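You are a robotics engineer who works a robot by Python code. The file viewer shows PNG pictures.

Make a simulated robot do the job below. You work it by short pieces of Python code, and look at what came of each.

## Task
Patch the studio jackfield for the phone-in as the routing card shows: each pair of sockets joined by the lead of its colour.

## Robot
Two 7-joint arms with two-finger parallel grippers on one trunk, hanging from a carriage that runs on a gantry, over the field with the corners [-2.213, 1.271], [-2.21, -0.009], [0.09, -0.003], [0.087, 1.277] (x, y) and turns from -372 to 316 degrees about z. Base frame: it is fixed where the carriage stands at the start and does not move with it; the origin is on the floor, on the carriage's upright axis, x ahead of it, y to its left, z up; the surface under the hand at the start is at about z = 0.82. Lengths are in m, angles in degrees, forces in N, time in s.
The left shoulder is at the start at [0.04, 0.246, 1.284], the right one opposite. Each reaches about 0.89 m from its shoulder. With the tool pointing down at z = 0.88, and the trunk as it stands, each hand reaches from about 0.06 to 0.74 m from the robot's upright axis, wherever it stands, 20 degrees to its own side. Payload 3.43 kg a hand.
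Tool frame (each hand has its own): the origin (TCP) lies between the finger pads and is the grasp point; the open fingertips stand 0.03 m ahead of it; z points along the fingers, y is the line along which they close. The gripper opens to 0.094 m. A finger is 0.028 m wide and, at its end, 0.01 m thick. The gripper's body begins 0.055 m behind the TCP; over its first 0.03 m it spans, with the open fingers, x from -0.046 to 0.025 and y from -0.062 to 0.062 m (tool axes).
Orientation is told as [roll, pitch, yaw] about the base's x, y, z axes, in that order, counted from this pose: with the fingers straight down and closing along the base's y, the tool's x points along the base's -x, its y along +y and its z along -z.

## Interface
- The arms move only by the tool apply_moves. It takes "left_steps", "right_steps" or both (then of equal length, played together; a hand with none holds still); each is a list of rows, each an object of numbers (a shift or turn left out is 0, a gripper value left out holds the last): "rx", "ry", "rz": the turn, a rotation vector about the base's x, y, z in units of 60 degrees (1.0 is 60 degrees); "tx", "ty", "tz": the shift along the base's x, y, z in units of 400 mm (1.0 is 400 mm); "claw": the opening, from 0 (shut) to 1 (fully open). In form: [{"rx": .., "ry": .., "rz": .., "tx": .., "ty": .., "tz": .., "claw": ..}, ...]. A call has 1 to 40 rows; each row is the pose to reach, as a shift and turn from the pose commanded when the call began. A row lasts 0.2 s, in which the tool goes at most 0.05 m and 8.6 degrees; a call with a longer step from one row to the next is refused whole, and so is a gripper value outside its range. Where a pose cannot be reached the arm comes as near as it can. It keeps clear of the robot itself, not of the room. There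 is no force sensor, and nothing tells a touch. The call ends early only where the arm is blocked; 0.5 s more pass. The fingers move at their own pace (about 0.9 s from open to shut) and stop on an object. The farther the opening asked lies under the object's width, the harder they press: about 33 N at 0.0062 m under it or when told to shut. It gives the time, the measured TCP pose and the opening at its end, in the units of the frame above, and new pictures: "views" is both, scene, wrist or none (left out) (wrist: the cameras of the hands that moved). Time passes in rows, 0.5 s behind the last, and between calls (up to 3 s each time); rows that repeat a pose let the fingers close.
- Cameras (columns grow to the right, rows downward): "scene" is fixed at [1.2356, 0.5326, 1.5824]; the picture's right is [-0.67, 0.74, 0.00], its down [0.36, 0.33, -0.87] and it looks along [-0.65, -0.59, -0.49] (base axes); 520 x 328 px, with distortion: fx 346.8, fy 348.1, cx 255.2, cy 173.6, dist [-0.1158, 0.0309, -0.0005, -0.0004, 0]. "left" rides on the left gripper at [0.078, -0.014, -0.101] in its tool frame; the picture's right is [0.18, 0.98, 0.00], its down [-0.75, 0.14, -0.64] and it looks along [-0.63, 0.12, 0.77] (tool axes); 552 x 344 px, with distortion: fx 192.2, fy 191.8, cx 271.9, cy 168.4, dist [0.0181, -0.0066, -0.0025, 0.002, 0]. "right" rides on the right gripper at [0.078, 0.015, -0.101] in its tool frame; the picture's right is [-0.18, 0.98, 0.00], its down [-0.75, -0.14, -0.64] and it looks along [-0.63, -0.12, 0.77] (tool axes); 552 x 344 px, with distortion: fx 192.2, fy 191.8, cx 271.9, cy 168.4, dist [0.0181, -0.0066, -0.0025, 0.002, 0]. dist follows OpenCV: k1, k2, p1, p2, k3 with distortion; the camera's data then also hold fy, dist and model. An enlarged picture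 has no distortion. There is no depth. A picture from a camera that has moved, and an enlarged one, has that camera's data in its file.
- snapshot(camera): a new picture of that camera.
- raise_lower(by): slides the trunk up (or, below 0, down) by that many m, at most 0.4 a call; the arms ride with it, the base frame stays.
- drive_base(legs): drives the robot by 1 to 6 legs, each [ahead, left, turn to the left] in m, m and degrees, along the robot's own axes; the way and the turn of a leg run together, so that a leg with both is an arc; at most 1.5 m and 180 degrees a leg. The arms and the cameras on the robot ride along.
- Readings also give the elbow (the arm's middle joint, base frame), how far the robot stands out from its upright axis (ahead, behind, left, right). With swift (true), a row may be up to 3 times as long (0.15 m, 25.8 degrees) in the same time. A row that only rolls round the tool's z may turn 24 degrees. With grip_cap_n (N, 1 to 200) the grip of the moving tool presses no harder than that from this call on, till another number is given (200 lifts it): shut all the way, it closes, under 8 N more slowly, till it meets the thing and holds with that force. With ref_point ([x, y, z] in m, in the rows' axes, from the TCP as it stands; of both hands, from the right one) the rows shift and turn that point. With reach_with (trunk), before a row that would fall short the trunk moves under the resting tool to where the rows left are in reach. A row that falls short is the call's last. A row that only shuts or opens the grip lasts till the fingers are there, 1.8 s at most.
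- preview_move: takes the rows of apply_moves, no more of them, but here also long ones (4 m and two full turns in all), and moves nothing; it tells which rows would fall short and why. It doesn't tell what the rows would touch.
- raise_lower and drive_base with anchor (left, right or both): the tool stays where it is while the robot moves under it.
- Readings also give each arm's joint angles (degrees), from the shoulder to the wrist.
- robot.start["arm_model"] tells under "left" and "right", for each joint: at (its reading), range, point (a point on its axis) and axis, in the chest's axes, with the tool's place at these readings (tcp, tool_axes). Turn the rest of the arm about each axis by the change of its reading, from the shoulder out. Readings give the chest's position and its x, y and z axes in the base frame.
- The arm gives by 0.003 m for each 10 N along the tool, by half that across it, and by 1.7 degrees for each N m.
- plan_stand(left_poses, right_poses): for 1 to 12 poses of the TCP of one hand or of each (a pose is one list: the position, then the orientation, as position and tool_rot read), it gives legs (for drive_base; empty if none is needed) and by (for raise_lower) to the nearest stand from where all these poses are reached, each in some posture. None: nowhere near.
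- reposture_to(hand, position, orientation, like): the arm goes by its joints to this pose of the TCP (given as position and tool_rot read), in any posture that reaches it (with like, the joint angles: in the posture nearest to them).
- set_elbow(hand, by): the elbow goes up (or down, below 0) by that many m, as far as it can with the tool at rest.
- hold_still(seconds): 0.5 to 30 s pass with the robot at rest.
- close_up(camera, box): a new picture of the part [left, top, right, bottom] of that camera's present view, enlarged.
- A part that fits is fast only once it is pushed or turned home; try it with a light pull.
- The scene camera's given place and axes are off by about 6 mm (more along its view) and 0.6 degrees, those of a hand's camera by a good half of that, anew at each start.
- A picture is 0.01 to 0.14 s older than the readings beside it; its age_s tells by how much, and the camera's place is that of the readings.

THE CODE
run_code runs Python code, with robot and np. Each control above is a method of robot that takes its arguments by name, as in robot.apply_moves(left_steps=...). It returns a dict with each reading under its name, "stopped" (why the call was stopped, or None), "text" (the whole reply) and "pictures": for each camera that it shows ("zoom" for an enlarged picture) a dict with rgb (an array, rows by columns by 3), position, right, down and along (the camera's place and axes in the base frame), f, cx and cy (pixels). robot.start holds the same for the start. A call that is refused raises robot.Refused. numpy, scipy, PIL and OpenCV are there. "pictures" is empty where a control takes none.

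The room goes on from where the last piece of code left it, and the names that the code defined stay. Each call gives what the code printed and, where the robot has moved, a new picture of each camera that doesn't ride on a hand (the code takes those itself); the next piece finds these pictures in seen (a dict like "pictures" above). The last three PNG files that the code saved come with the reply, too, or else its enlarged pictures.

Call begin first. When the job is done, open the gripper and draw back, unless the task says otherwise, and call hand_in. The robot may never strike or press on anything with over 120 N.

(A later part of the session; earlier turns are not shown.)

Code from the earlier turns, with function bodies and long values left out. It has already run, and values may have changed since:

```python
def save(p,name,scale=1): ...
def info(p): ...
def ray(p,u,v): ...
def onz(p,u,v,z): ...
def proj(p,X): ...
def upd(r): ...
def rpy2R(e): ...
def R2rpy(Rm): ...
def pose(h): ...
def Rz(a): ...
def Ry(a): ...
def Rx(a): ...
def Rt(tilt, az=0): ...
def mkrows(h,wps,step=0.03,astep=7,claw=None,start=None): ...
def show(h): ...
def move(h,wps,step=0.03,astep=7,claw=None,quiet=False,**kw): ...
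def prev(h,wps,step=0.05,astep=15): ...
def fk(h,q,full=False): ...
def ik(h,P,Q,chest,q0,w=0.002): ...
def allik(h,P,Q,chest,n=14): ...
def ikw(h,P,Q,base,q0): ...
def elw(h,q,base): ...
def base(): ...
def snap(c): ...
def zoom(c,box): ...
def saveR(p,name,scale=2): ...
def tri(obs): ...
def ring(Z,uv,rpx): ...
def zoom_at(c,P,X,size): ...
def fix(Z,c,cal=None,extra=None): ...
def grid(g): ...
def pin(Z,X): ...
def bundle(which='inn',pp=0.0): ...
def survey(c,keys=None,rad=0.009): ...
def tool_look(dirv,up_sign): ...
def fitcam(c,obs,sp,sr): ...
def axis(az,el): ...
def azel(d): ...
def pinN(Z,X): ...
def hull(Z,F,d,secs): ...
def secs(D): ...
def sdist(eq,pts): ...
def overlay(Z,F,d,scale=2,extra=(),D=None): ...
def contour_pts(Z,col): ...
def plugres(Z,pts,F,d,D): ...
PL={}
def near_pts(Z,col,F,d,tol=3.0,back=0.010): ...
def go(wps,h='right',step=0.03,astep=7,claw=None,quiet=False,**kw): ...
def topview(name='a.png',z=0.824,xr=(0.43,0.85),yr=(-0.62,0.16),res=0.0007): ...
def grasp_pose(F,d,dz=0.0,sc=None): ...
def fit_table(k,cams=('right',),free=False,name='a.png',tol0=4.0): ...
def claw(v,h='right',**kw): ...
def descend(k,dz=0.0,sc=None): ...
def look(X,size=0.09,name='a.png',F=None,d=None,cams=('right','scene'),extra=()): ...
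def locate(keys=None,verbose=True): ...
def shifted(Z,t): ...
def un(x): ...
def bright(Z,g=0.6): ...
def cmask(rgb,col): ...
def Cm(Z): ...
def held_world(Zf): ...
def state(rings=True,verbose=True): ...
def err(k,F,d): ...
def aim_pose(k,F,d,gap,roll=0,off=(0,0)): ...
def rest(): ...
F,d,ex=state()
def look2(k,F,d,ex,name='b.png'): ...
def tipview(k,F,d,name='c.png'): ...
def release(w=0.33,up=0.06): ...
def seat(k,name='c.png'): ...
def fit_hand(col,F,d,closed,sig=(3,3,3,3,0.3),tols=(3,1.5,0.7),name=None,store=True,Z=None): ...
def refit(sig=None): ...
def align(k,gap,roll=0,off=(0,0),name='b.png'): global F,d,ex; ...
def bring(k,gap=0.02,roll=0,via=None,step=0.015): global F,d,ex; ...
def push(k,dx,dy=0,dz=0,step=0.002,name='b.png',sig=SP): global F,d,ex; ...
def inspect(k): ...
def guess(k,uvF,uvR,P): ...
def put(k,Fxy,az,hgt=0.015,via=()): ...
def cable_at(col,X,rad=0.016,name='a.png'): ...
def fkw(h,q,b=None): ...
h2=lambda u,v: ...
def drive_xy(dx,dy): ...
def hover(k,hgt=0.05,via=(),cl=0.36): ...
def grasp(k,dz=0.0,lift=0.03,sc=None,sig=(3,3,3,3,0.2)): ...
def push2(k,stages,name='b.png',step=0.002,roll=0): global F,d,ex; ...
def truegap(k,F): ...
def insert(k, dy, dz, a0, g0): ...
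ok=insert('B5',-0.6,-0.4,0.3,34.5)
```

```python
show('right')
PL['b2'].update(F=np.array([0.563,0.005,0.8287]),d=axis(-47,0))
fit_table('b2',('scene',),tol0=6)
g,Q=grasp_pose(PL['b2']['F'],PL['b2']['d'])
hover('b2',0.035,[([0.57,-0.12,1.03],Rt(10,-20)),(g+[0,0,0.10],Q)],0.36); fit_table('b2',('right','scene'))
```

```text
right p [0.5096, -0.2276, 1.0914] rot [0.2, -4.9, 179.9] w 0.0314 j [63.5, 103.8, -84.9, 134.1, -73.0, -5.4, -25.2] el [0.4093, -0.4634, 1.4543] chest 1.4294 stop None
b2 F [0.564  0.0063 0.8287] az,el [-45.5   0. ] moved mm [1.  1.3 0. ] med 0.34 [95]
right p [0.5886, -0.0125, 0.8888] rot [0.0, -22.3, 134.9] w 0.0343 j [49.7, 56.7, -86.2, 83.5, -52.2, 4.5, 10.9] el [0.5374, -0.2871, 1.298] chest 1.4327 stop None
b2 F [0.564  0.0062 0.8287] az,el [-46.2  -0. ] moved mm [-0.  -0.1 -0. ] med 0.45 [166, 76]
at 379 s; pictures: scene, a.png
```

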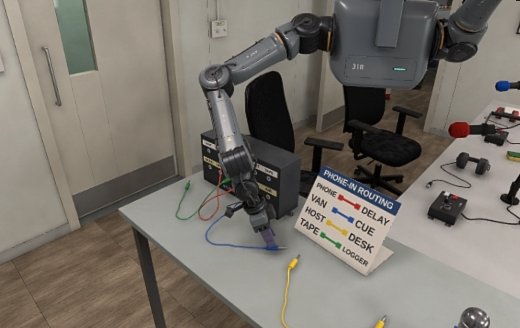

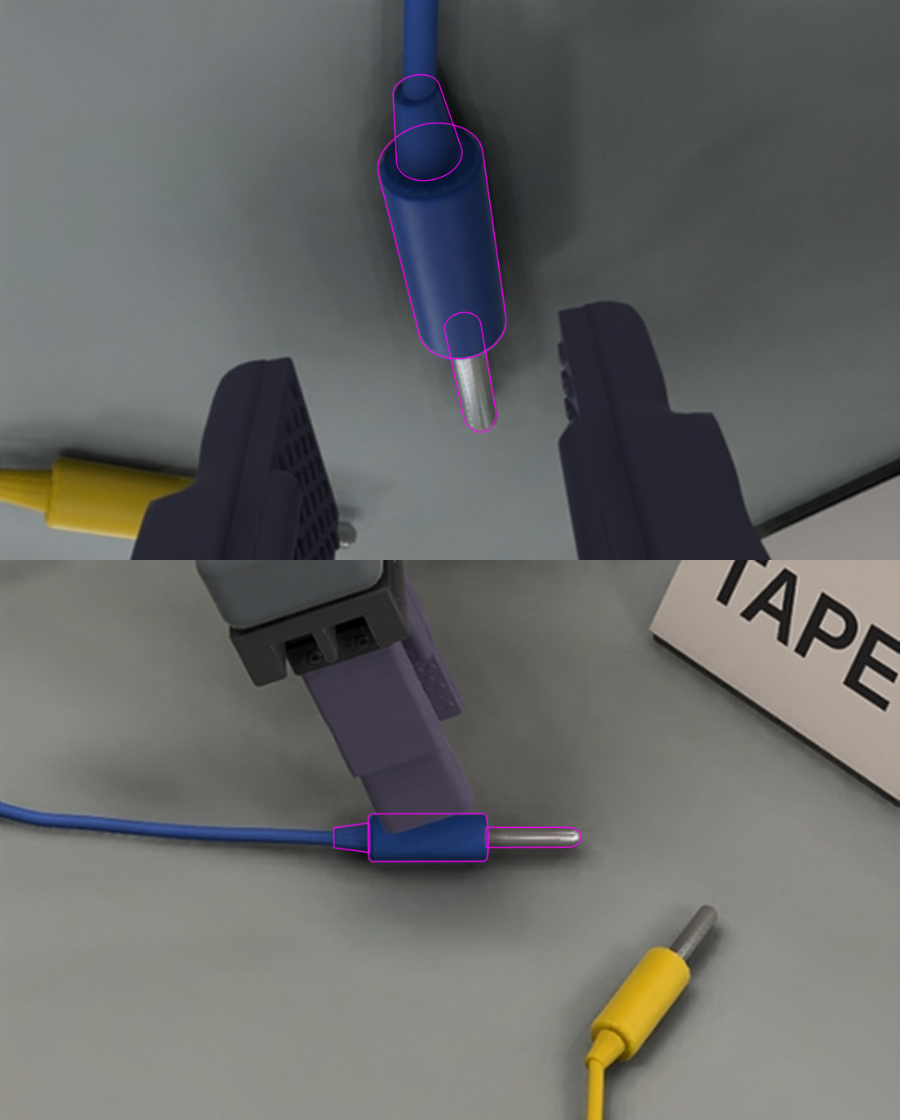

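```python
grasp('b2')
bring('T4',via=lambda p,Q,pa,Qa:[(np.array([0.555,-0.05,0.96]),Rt(21,-15)),(np.array([0.54,-0.16,pa[2]]),Qa)])
saveR(zoom('scene',[135,120,320,280]),'c.png',2)
```

```text
right p [0.5843, -0.018, 0.8534] rot [-0.1, -21.8, 133.9] w 0.0343 j [46.8, 54.2, -86.9, 79.0, -48.8, 4.4, 9.3] el [0.5351, -0.2781, 1.2816] chest 1.4327 stop None
target [ 0.5862 -0.0169  0.8559]
fit [ 1.73 -0.86 -0.38  0.07 -0.08 -0.  ] n 406 med 0.06 Fc [  3.5 -10.4 170.5] tool F [-21.6  -2.7  35.9] tilt 21.9
trim [ 1.3  2.1 -0.9]
fit [-0.09  1.11 -1.07  0.08 -0.13 -0.  ] n 410 med 0.07 Fc [  6.1 -10.4 168.7] tool F [-18.7   1.   37.8] tilt 22.0
width 0.0132
fit [-0.   -0.25  0.02  0.    0.06  0.01] n 92 med 0.05 Fc [  5.9 -10.4 168.7] tool F [-18.9   0.7  37.7] tilt 22.0
fit [-0.02  0.05 -0.02  0.2   0.96 -0.27] n 99 med 0.05 Fc [  6.  -10.1 168.5] tool F [-19.8   0.   35.8] tilt 21.1
right p [0.5266, -0.27, 1.003] rot [0.2, -21.1, 179.7] w 0.0132 j [56.5, 92.4, -92.6, 108.2, -69.0, 6.5, -41.2] el [0.4619, -0.433, 1.421] chest 1.4314 stop None
fit [-0.08 -0.34 -0.08 -0.56  0.65  0.02] n 59 med 0.05 Fc [  5.5  -9.9 168.4] tool F [-21.    0.5  35.1] tilt 20.2
locate ['B1', 'T1', 'B2', 'T2', 'B6', 'T6'] [ 0.42  0.28 -0.36 -0.07 -0.07 -0.  ] rms 0.021
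T4: tip gap 19.4  dy 0.65 dz 1.70 | face gap 49.1 dy 0.37 dz 1.29 | az,el [-0.54  0.79]
at 391 s; pictures: scene, a.png, b.png, c.png
```

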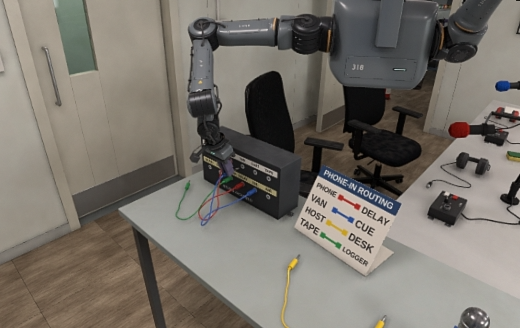

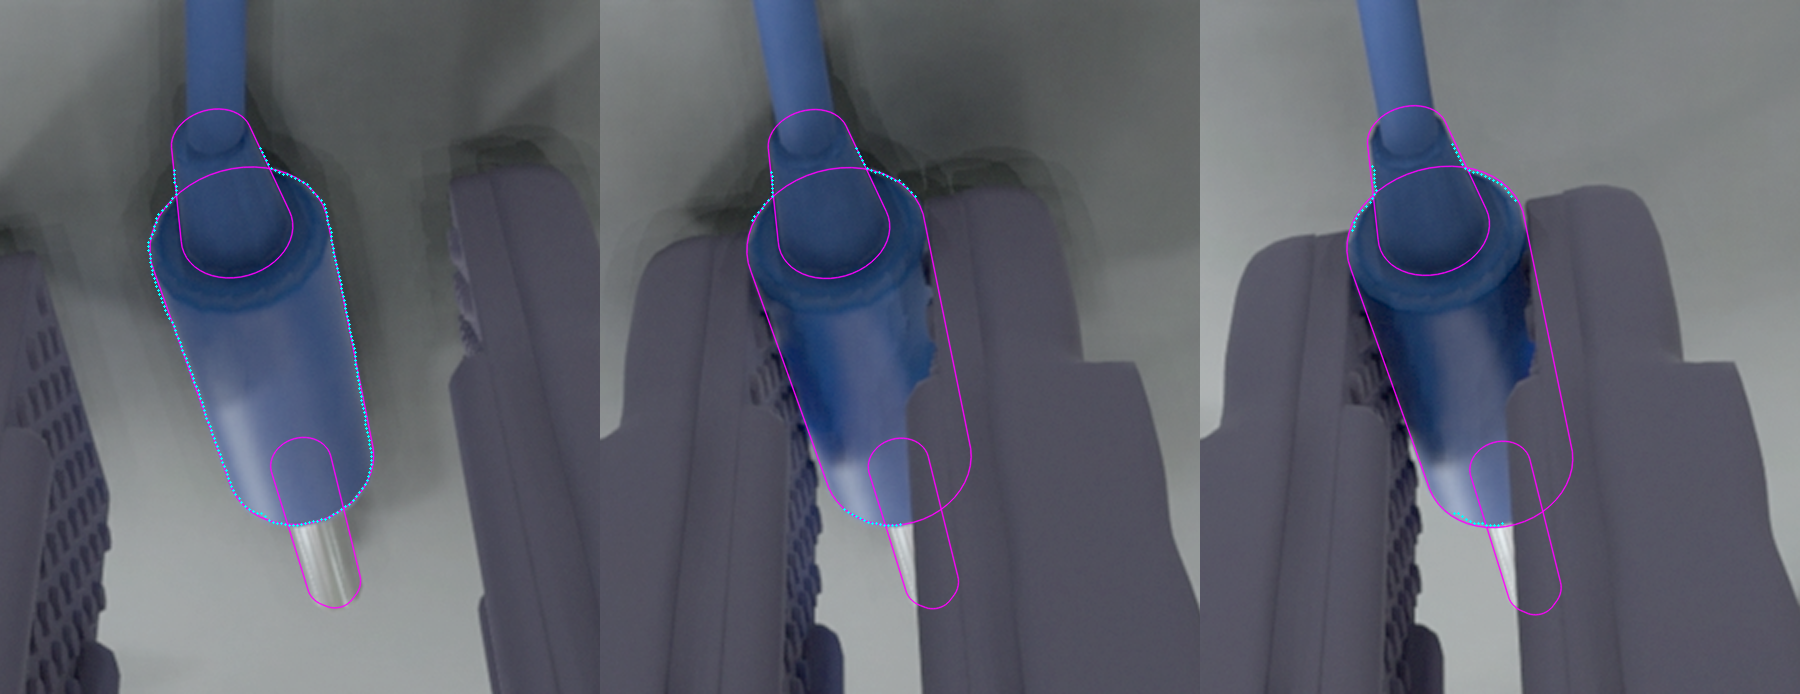

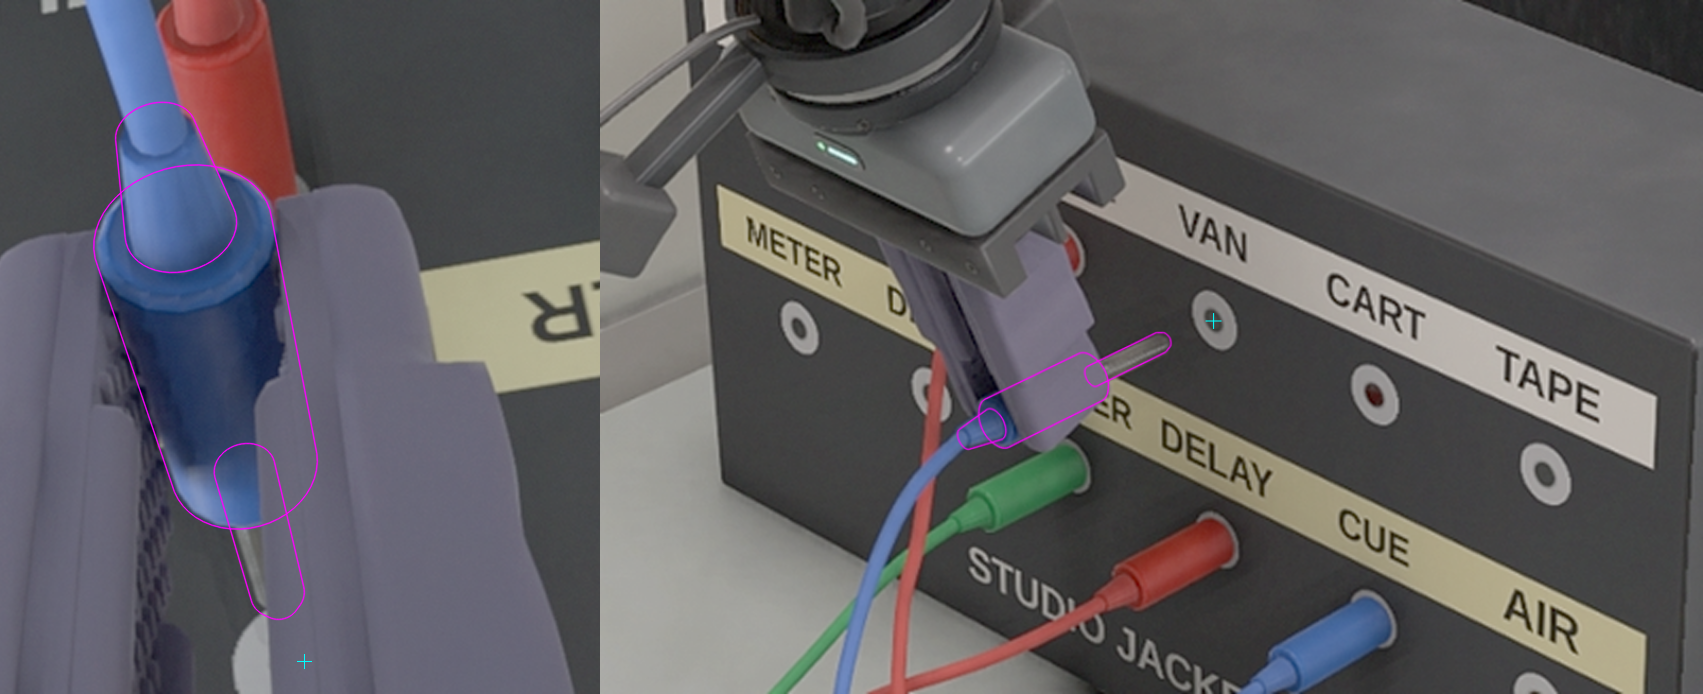

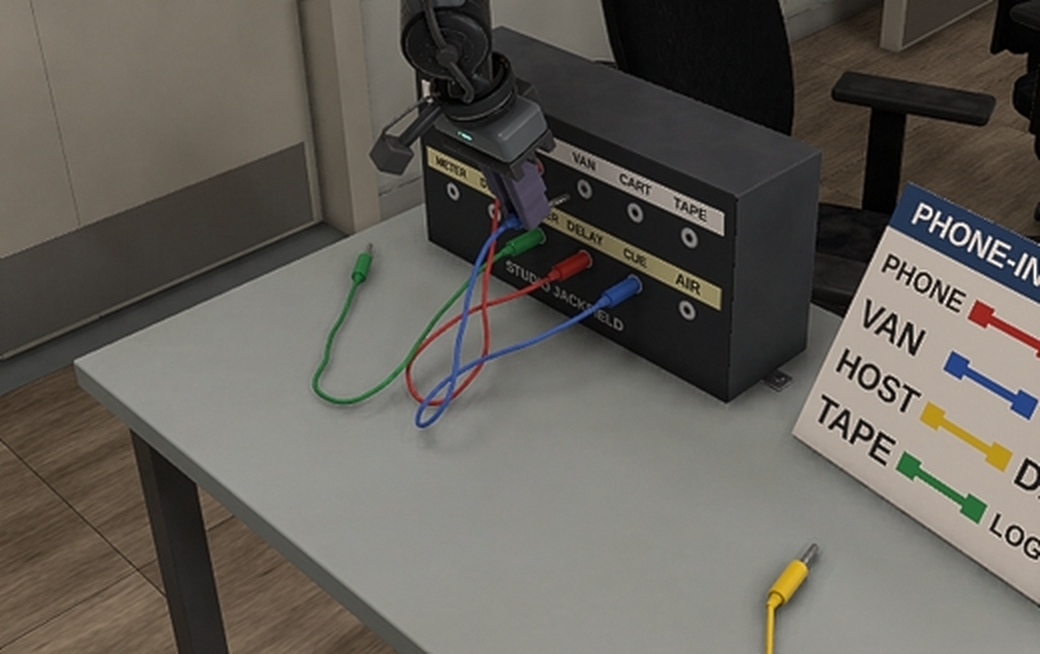

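```python
align('T4',0.005); tipview('T4',F,d)
```

```text
fit [ 0.   -0.04  0.01  0.01  0.07 -0.04] n 60 med 0.05 Fc [  5.4  -9.8 168.4] tool F [-21.2  -0.6  34.5] tilt 20.1
locate ['B1', 'T1', 'B2', 'T2', 'T5', 'B6', 'T6'] [-0.18 -0.81 -0.87  0.08 -0.07  0.05] rms 0.029
T4: tip gap 5.8  dy -0.38 dz -1.03 | face gap 35.5 dy -0.39 dz -1.13 | az,el [-0.02  0.19]
at 393 s; pictures: scene, b.png, c.png
```

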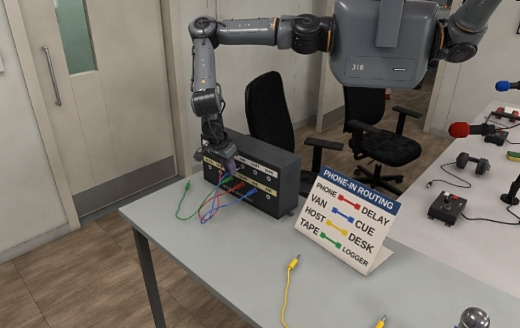

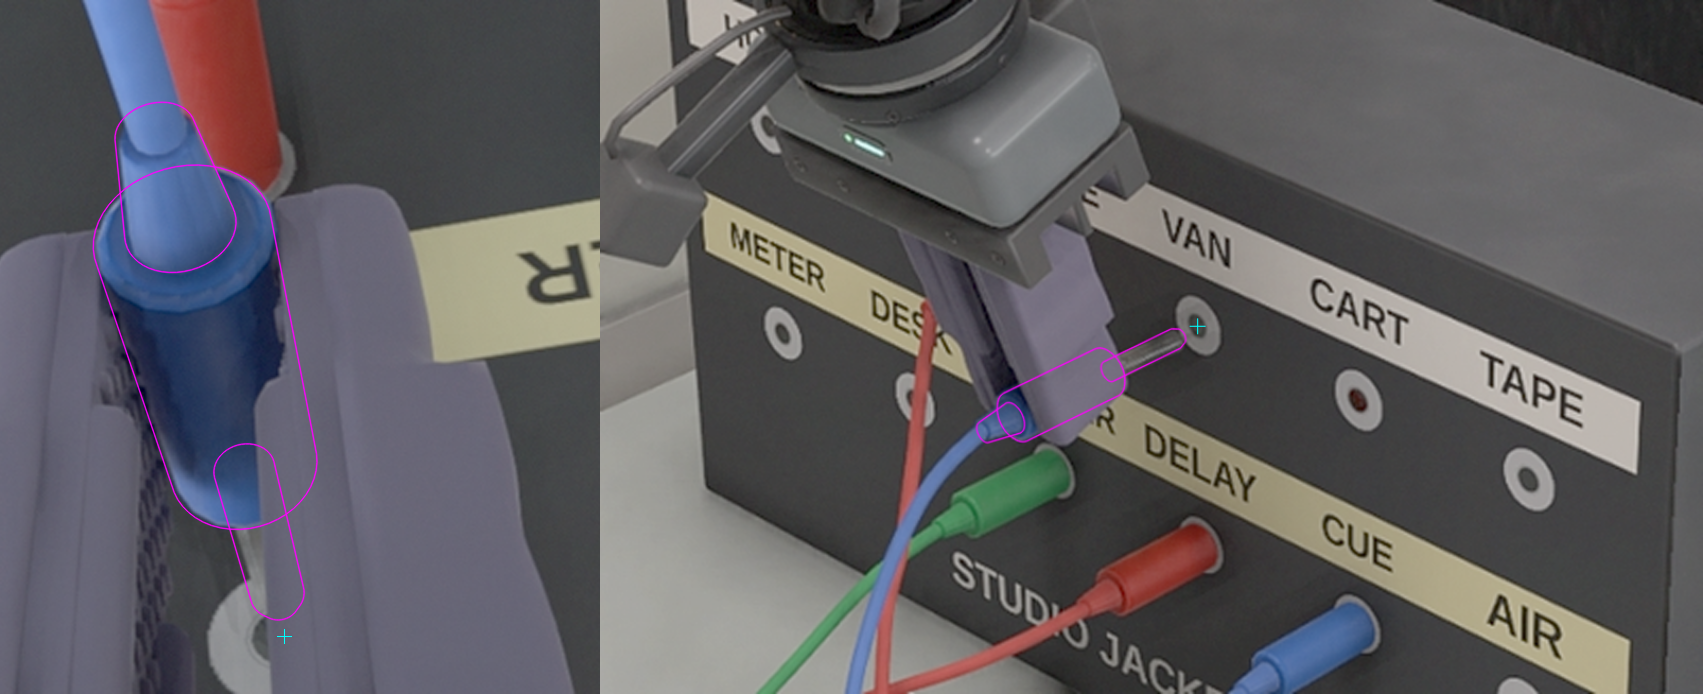

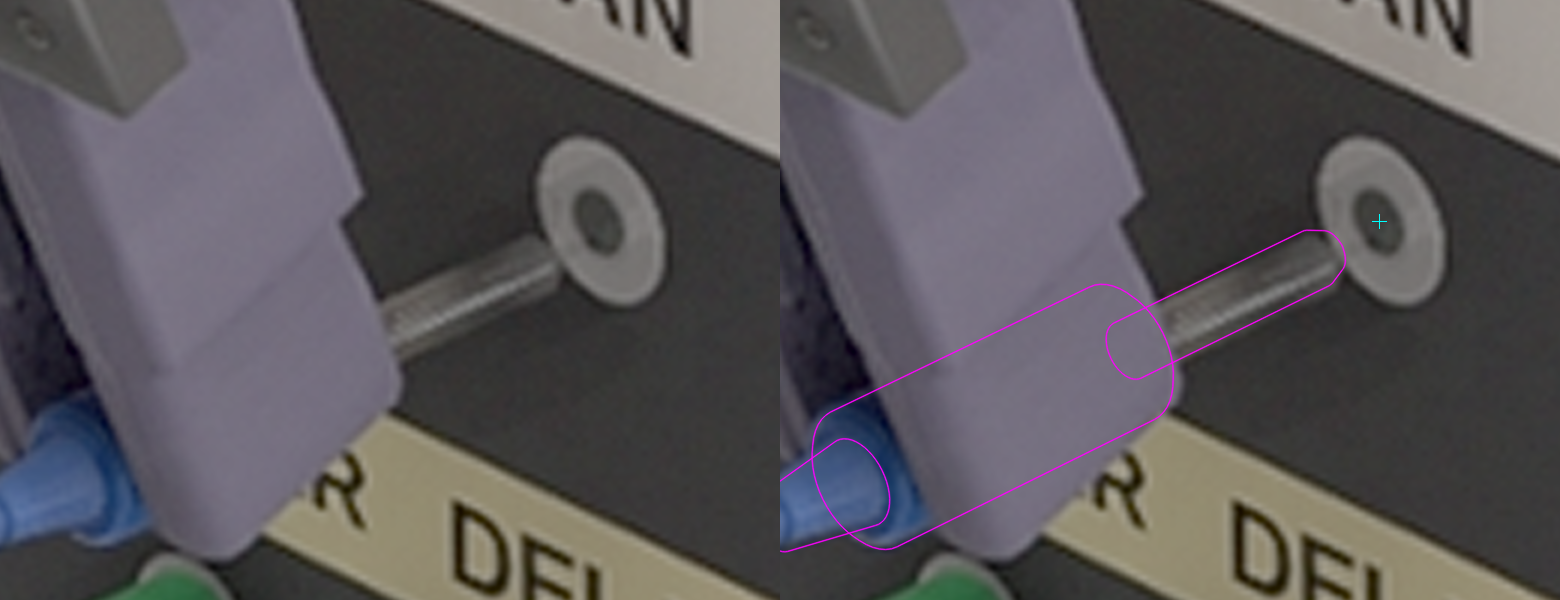

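```python
ok=insert('T4',0.3,1.3,0.6,35.3); print(ok)
if ok: release(); inspect('T4')
```

```text
fit [ 0.16  0.    0.   -0.06 -0.64  0.01] n 70 med 0.06 Fc [  5.4 -10.  168.6] tool F [-19.    0.3  35.9] tilt 20.8
T4: tip gap -5.9  dy 0.45 dz 0.44 | face gap 23.8 dy 0.33 dz 0.46 | az,el [-0.23 -0.05]
   real gap 23.06 [0.5017, -0.2698, 1.0034] [-0.3, -20.7, -179.8]
fit [ 0.07  0.23  0.01  0.67  1.45 -0.08] n 107 med 0.08 Fc [  6.   -9.5 168.3] tool F [-20.5   0.1  35.5] tilt 19.5
T4: tip gap -25.2  dy -0.23 dz 1.26 | face gap 4.5 dy 0.07 dz 0.09 | az,el [0.57 2.25]
   real gap 4.34 [0.482, -0.2706, 1.003] [-0.1, -21.8, -179.5]
cmd -2
fit [-0.26  0.01 -0.   -0.07  0.68 -0.28] n 95 med 0.06 Fc [  5.9  -9.4 168. ] tool F [-19.8   0.3  35.9] tilt 18.8
T4: tip gap -30.6  dy -0.12 dz 1.68 | face gap -1.0 dy 0.08 dz 0.64 | az,el [0.39 2.  ]
   real gap -1.96 [0.4761, -0.2704, 1.0029] [-0.1, -20.8, -179.8]
cmd -12 gap -1.962770113832779
fit [-0.07 -0.03  0.    0.03  0.45 -0.33] n 100 med 0.06 Fc [  5.9  -9.2 167.8] tool F [-19.2  -0.2  36.4] tilt 18.4
T4: tip gap -30.4  dy -0.25 dz 2.31 | face gap -0.8 dy 0.11 dz 0.56 | az,el [0.71 3.37]
   real gap -1.69 [0.4764, -0.2705, 1.0023] [-0.3, -21.7, -179.4]
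fit [ 0.    0.    0.    0.08  0.13 -0.32] n 88 med 0.07 Fc [  6.   -9.2 167.8] tool F [-20.3  -0.   34.5] tilt 18.2
T4: tip gap -30.4  dy -0.35 dz 2.32 | face gap -0.8 dy 0.10 dz 0.71 | az,el [0.87 3.12]
   real gap -1.88 [0.4763, -0.2704, 1.0026] [-0.2, -21.3, -179.4]
True
locate ['B1', 'T1', 'B2', 'T2', 'T5', 'B6', 'T6'] [ 0.1   0.63 -0.89 -0.1  -0.02  0.  ] rms 0.034
at 409 s; pictures: scene, b.png, a.png, c.png
```

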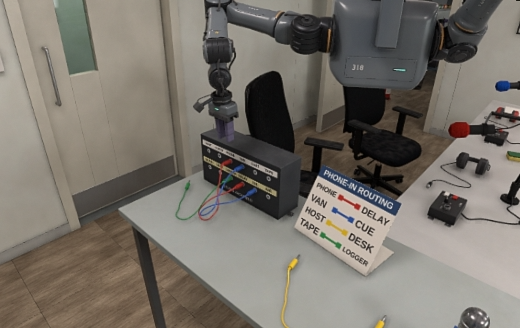

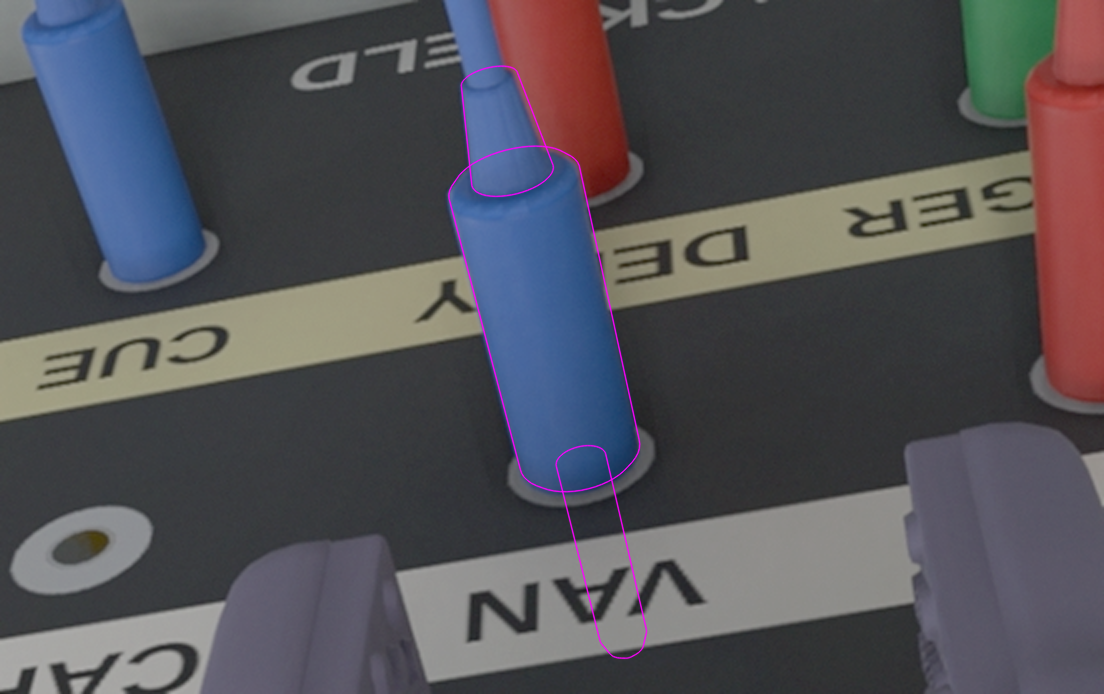

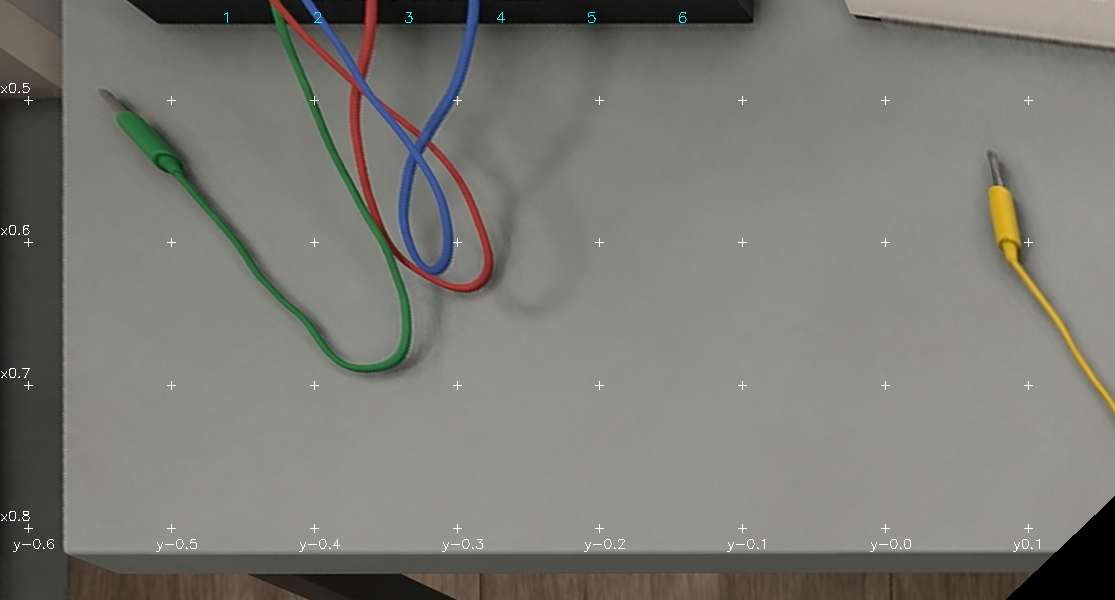

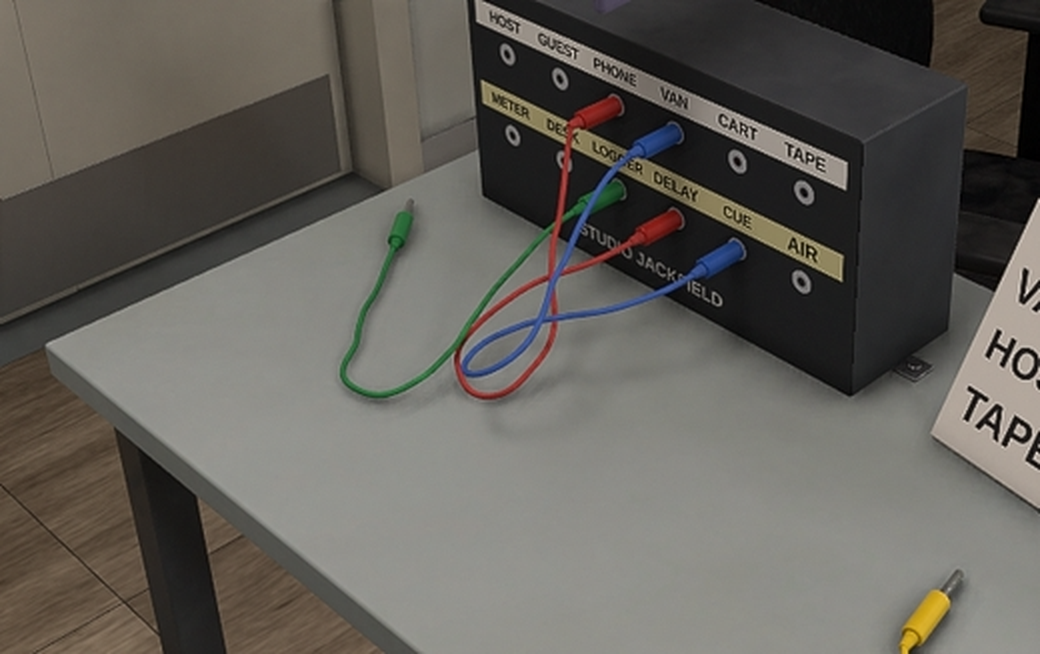

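```python
show('right')
PL['g1'].update(F=np.array([0.516,-0.531,0.8287]),d=axis(42,0))
fit_table('g1',('scene',),tol0=7)
g,Q=grasp_pose(PL['g1']['F'],PL['g1']['d'])
hover('g1',0.035,[([0.55,-0.44,1.10],Rt(10,10)),(g+[0,0,0.10],Q)],0.36); fit_table('g1',('right','scene'))
```

```text
right p [0.5081, -0.2884, 1.1274] rot [0.0, -5.0, -179.9] w 0.0311 j [60.1, 116.6, -79.5, 133.7, -72.0, 2.2, -36.6] el [0.3483, -0.4856, 1.4971] chest 1.4303 stop None
g1 F [ 0.5207 -0.5205  0.8287] az,el [42.5 -0. ] moved mm [ 4.7 10.5 -0. ] med 0.7 [47]
right p [0.5442, -0.5008, 0.8917] rot [-0.2, -21.9, -137.7] w 0.0341 j [34.0, 86.3, -98.2, 74.4, -47.9, 6.0, -104.9] el [0.4672, -0.4198, 1.3835] chest 1.4291 stop None
g1 F [ 0.5203 -0.5218  0.8287] az,el [42.1  0. ] moved mm [-0.4 -1.3 -0. ] med 0.39 [167, 29]
at 412 s; pictures: scene, a.png
```

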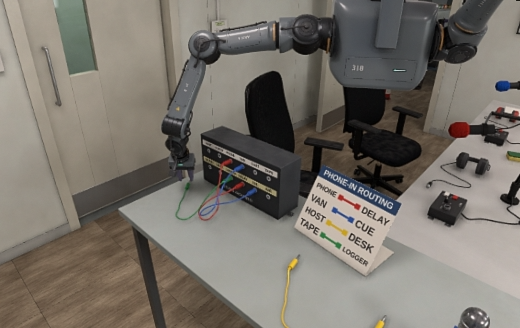

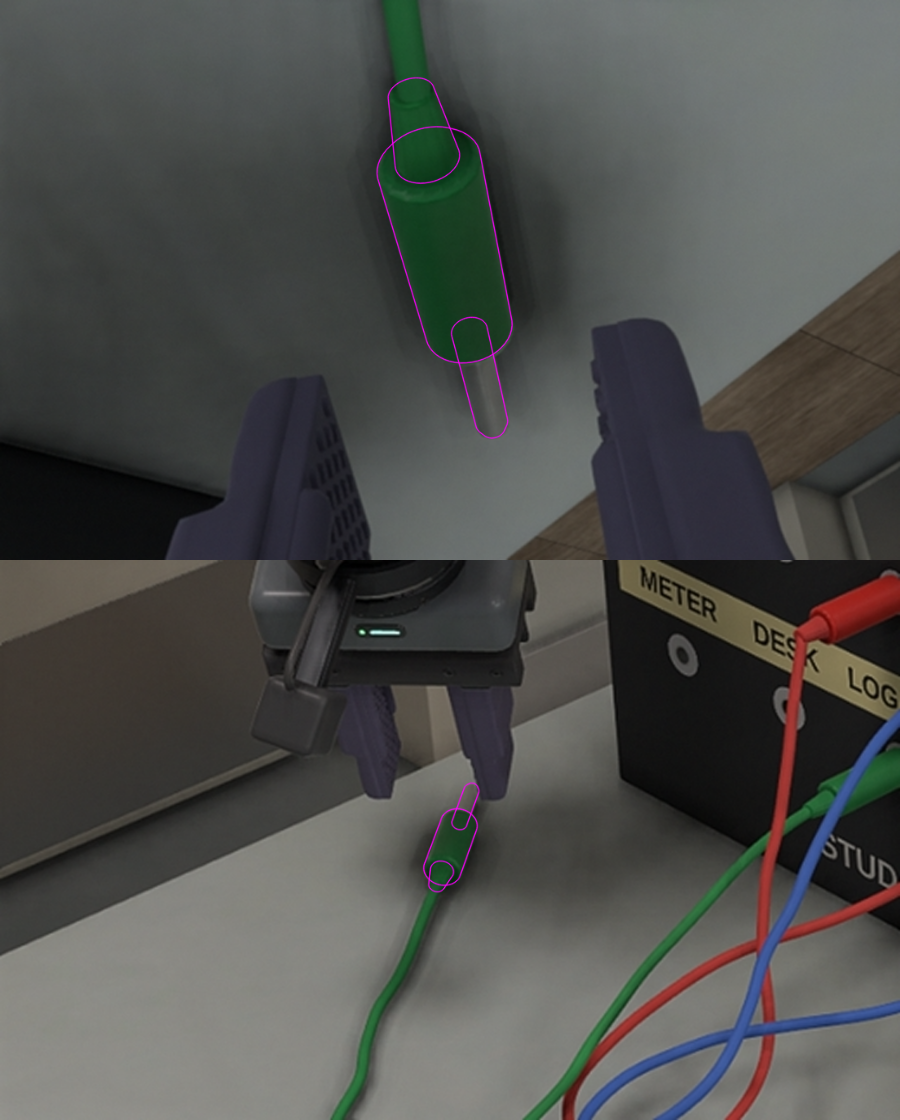

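```python
grasp('g1')
go([([0.57,-0.47,0.98],Rt(22,15)),([0.60,-0.40,1.05],Rt(22,0)),([0.60,-0.27,1.06],Rt(22,0))],step=0.012,astep=4); rest()
saveR(zoom('scene',[135,100,300,260]),'c.png',2)
```

```text
right p [0.5446, -0.5005, 0.8563] rot [0.2, -22.1, -138.0] w 0.0341 j [36.0, 80.0, -105.4, 68.1, -43.2, 8.0, -102.6] el [0.4756, -0.4051, 1.3521] chest 1.4299 stop None
target [ 0.5441 -0.5003  0.8559]
fit [-0.41  0.15 -0.4  -0.1   0.07 -0.  ] n 373 med 0.1 Fc [  6.1 -11.7 169.8] tool F [-18.9  -0.4  37.9] tilt 22.0
trim [ 0.4 -0.2 -1.5]
fit [ 0.9  -0.51 -0.27  0.09  0.09 -0.01] n 381 med 0.1 Fc [  5.4 -10.3 169.2] tool F [-20.4   0.1  35.1] tilt 21.9
width 0.0133
fit [ 0.    0.41  0.04 -0.13 -0.07 -0.03] n 101 med 0.05 Fc [  5.7 -10.3 169.2] tool F [-20.4   0.5  35.1] tilt 22.0
fit [-0.02  0.   -0.02  0.05  0.47 -0.16] n 101 med 0.05 Fc [  5.7 -10.2 169.1] tool F [-19.8   0.1  37. ] tilt 21.5
right p [0.6013, -0.2686, 1.0596] rot [0.1, -22.1, 179.5] w 0.0133 j [-34.5, 103.4, -0.6, 99.0, -68.0, 22.4, -42.8] el [0.4977, -0.3932, 1.4777] chest 1.4316 stop None
at 427 s; pictures: scene, a.png, c.png
```

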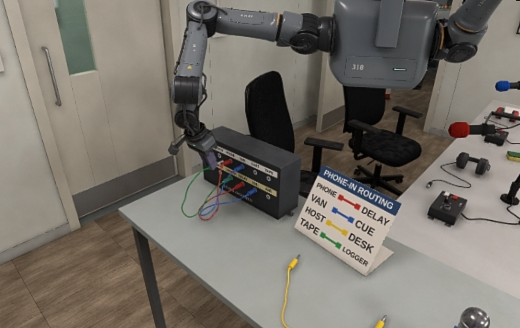

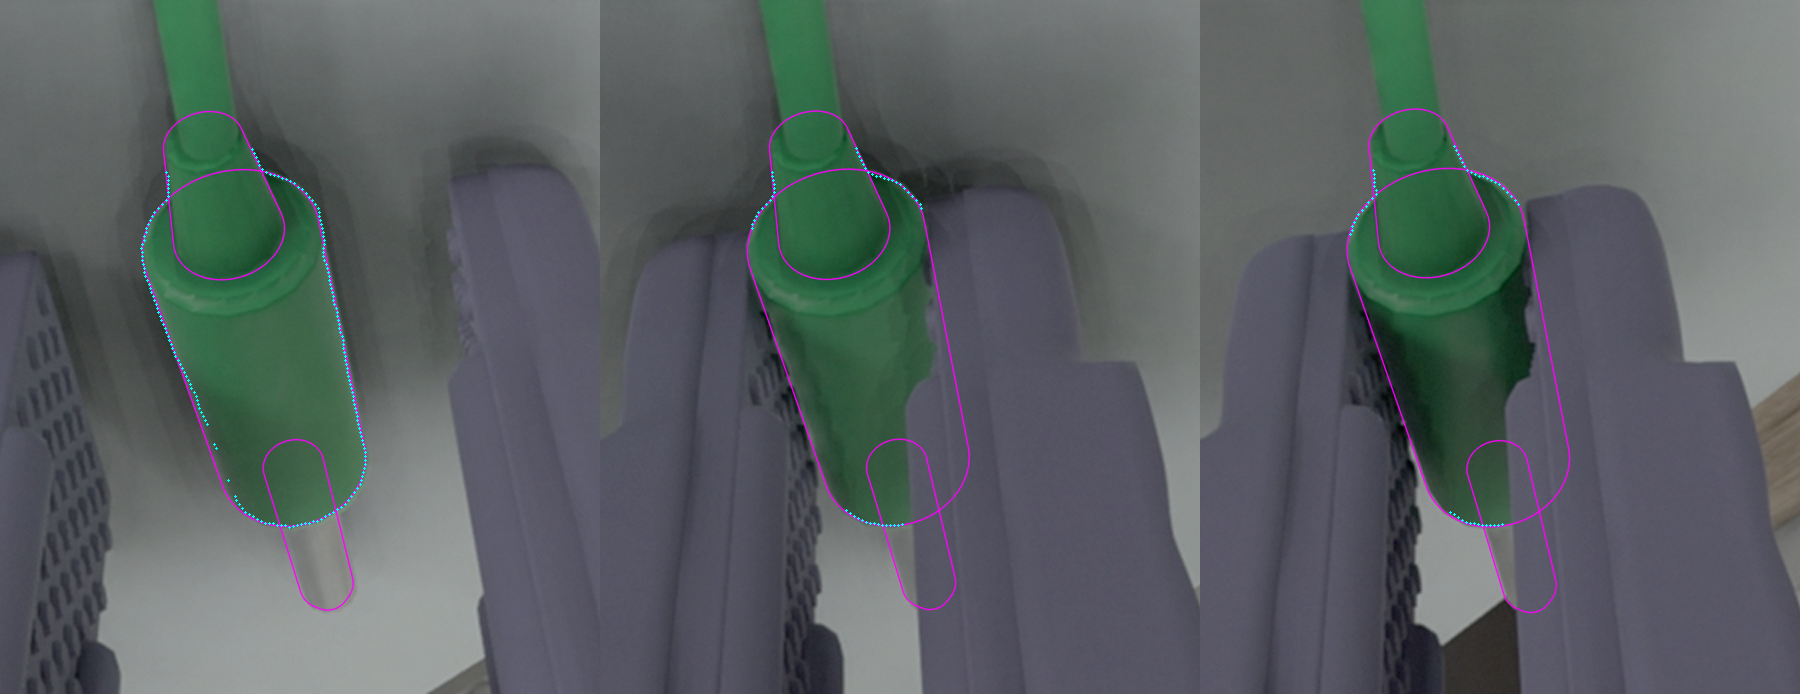

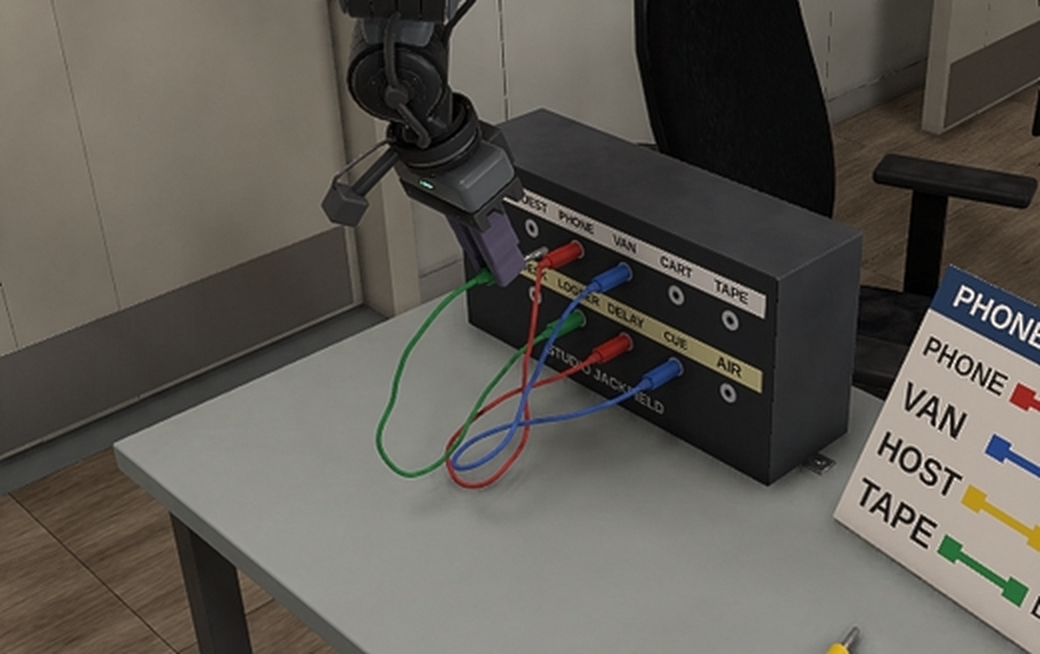

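```python
refit((0.2,0.5,0.2,0.7,2.0))
bring('T6',via=lambda p,Q,pa,Qa:[(np.array([0.585,-0.17,1.03]),Qa)],step=0.01)
saveR(zoom('scene',[135,100,300,260]),'c.png',2)
```

```text
fit [ 0.03 -0.34  0.02 -0.55  0.09 -0.06] n 107 med 0.07 Fc [  5.2 -10.  169.1] tool F [-20.4  -0.6  36.1] tilt 21.3
right p [0.5247, -0.1416, 1.0036] rot [0.2, -21.5, -179.0] w 0.0133 j [-63.5, 120.2, 14.8, 113.5, -42.5, 15.0, -14.2] el [0.5586, -0.3008, 1.4864] chest 1.4332 stop None
fit [ 0.01  0.12  0.02  0.2   0.22 -0.01] n 102 med 0.06 Fc [  5.4  -9.9 169. ] tool F [-18.5   1.2  36.1] tilt 21.3
locate ['T5'] [-0.17  0.13  0.29 -0.    0.02 -0.01] rms 0.002
T6: tip gap 18.8  dy -1.21 dz 1.38 | face gap 48.5 dy -0.98 dz 1.28 | az,el [0.44 0.2 ]
at 432 s; pictures: scene, b.png, c.png
```

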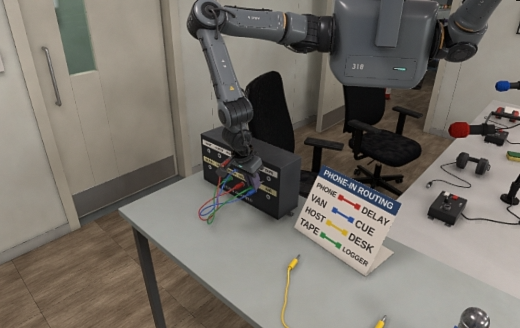

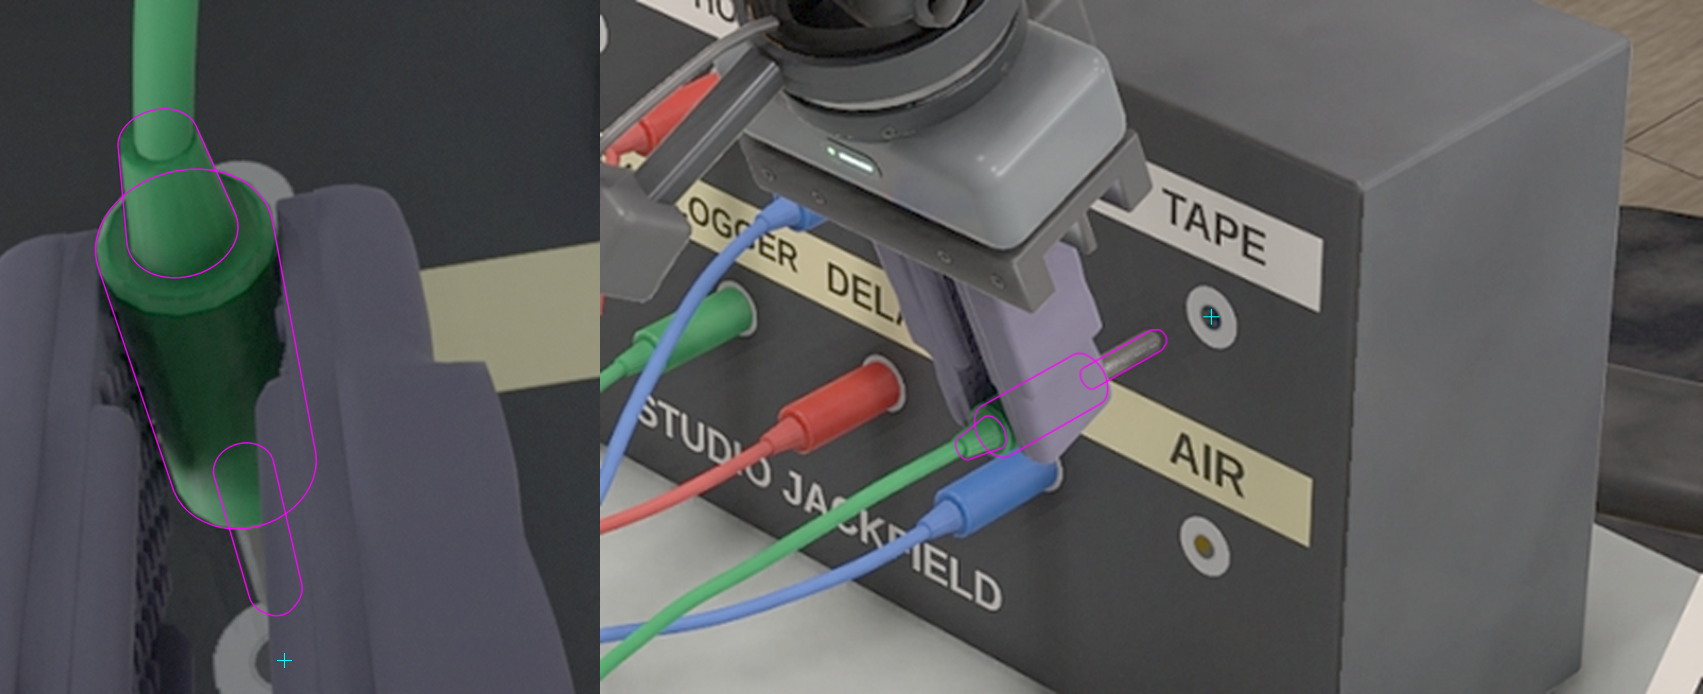

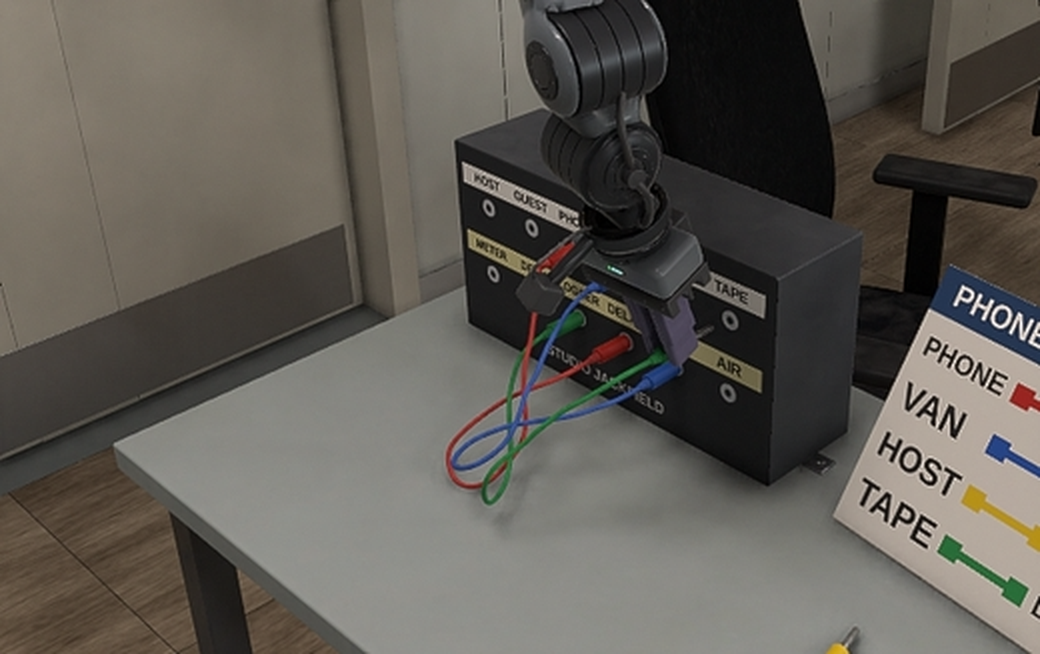

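```python
upd(robot.set_elbow(hand='right',by=-0.035)); rest(); show('right')
F,d,ex=state(); err('T6',F,d)
align('T6',0.005); tipview('T6',F,d)
```

```text
right p [0.526, -0.1434, 1.0027] rot [0.2, -21.5, -179.0] w 0.0133 j [-65.0, 115.7, 20.7, 113.6, -49.0, 13.7, -16.3] el [0.5525, -0.3227, 1.4674] chest 1.4277 stop None
locate ['T5'] [-0.14  0.04  0.27 -0.    0.01 -0.  ] rms 0.002
T6: tip gap 18.8  dy -1.36 dz 1.43 | face gap 48.5 dy -1.14 dz 1.34 | az,el [0.44 0.19]
fit [-0.02  0.05 -0.02  0.18  0.28 -0.02] n 104 med 0.06 Fc [  5.5  -9.9 169. ] tool F [-20.    0.9  35.4] tilt 21.0
locate ['T5'] [ 0.2   0.08 -0.46  0.01 -0.02 -0.  ] rms 0.003
T6: tip gap 6.8  dy -0.33 dz -0.23 | face gap 36.5 dy -0.26 dz -0.34 | az,el [0.13 0.22]
at 435 s; pictures: scene, b.png, c.png
```

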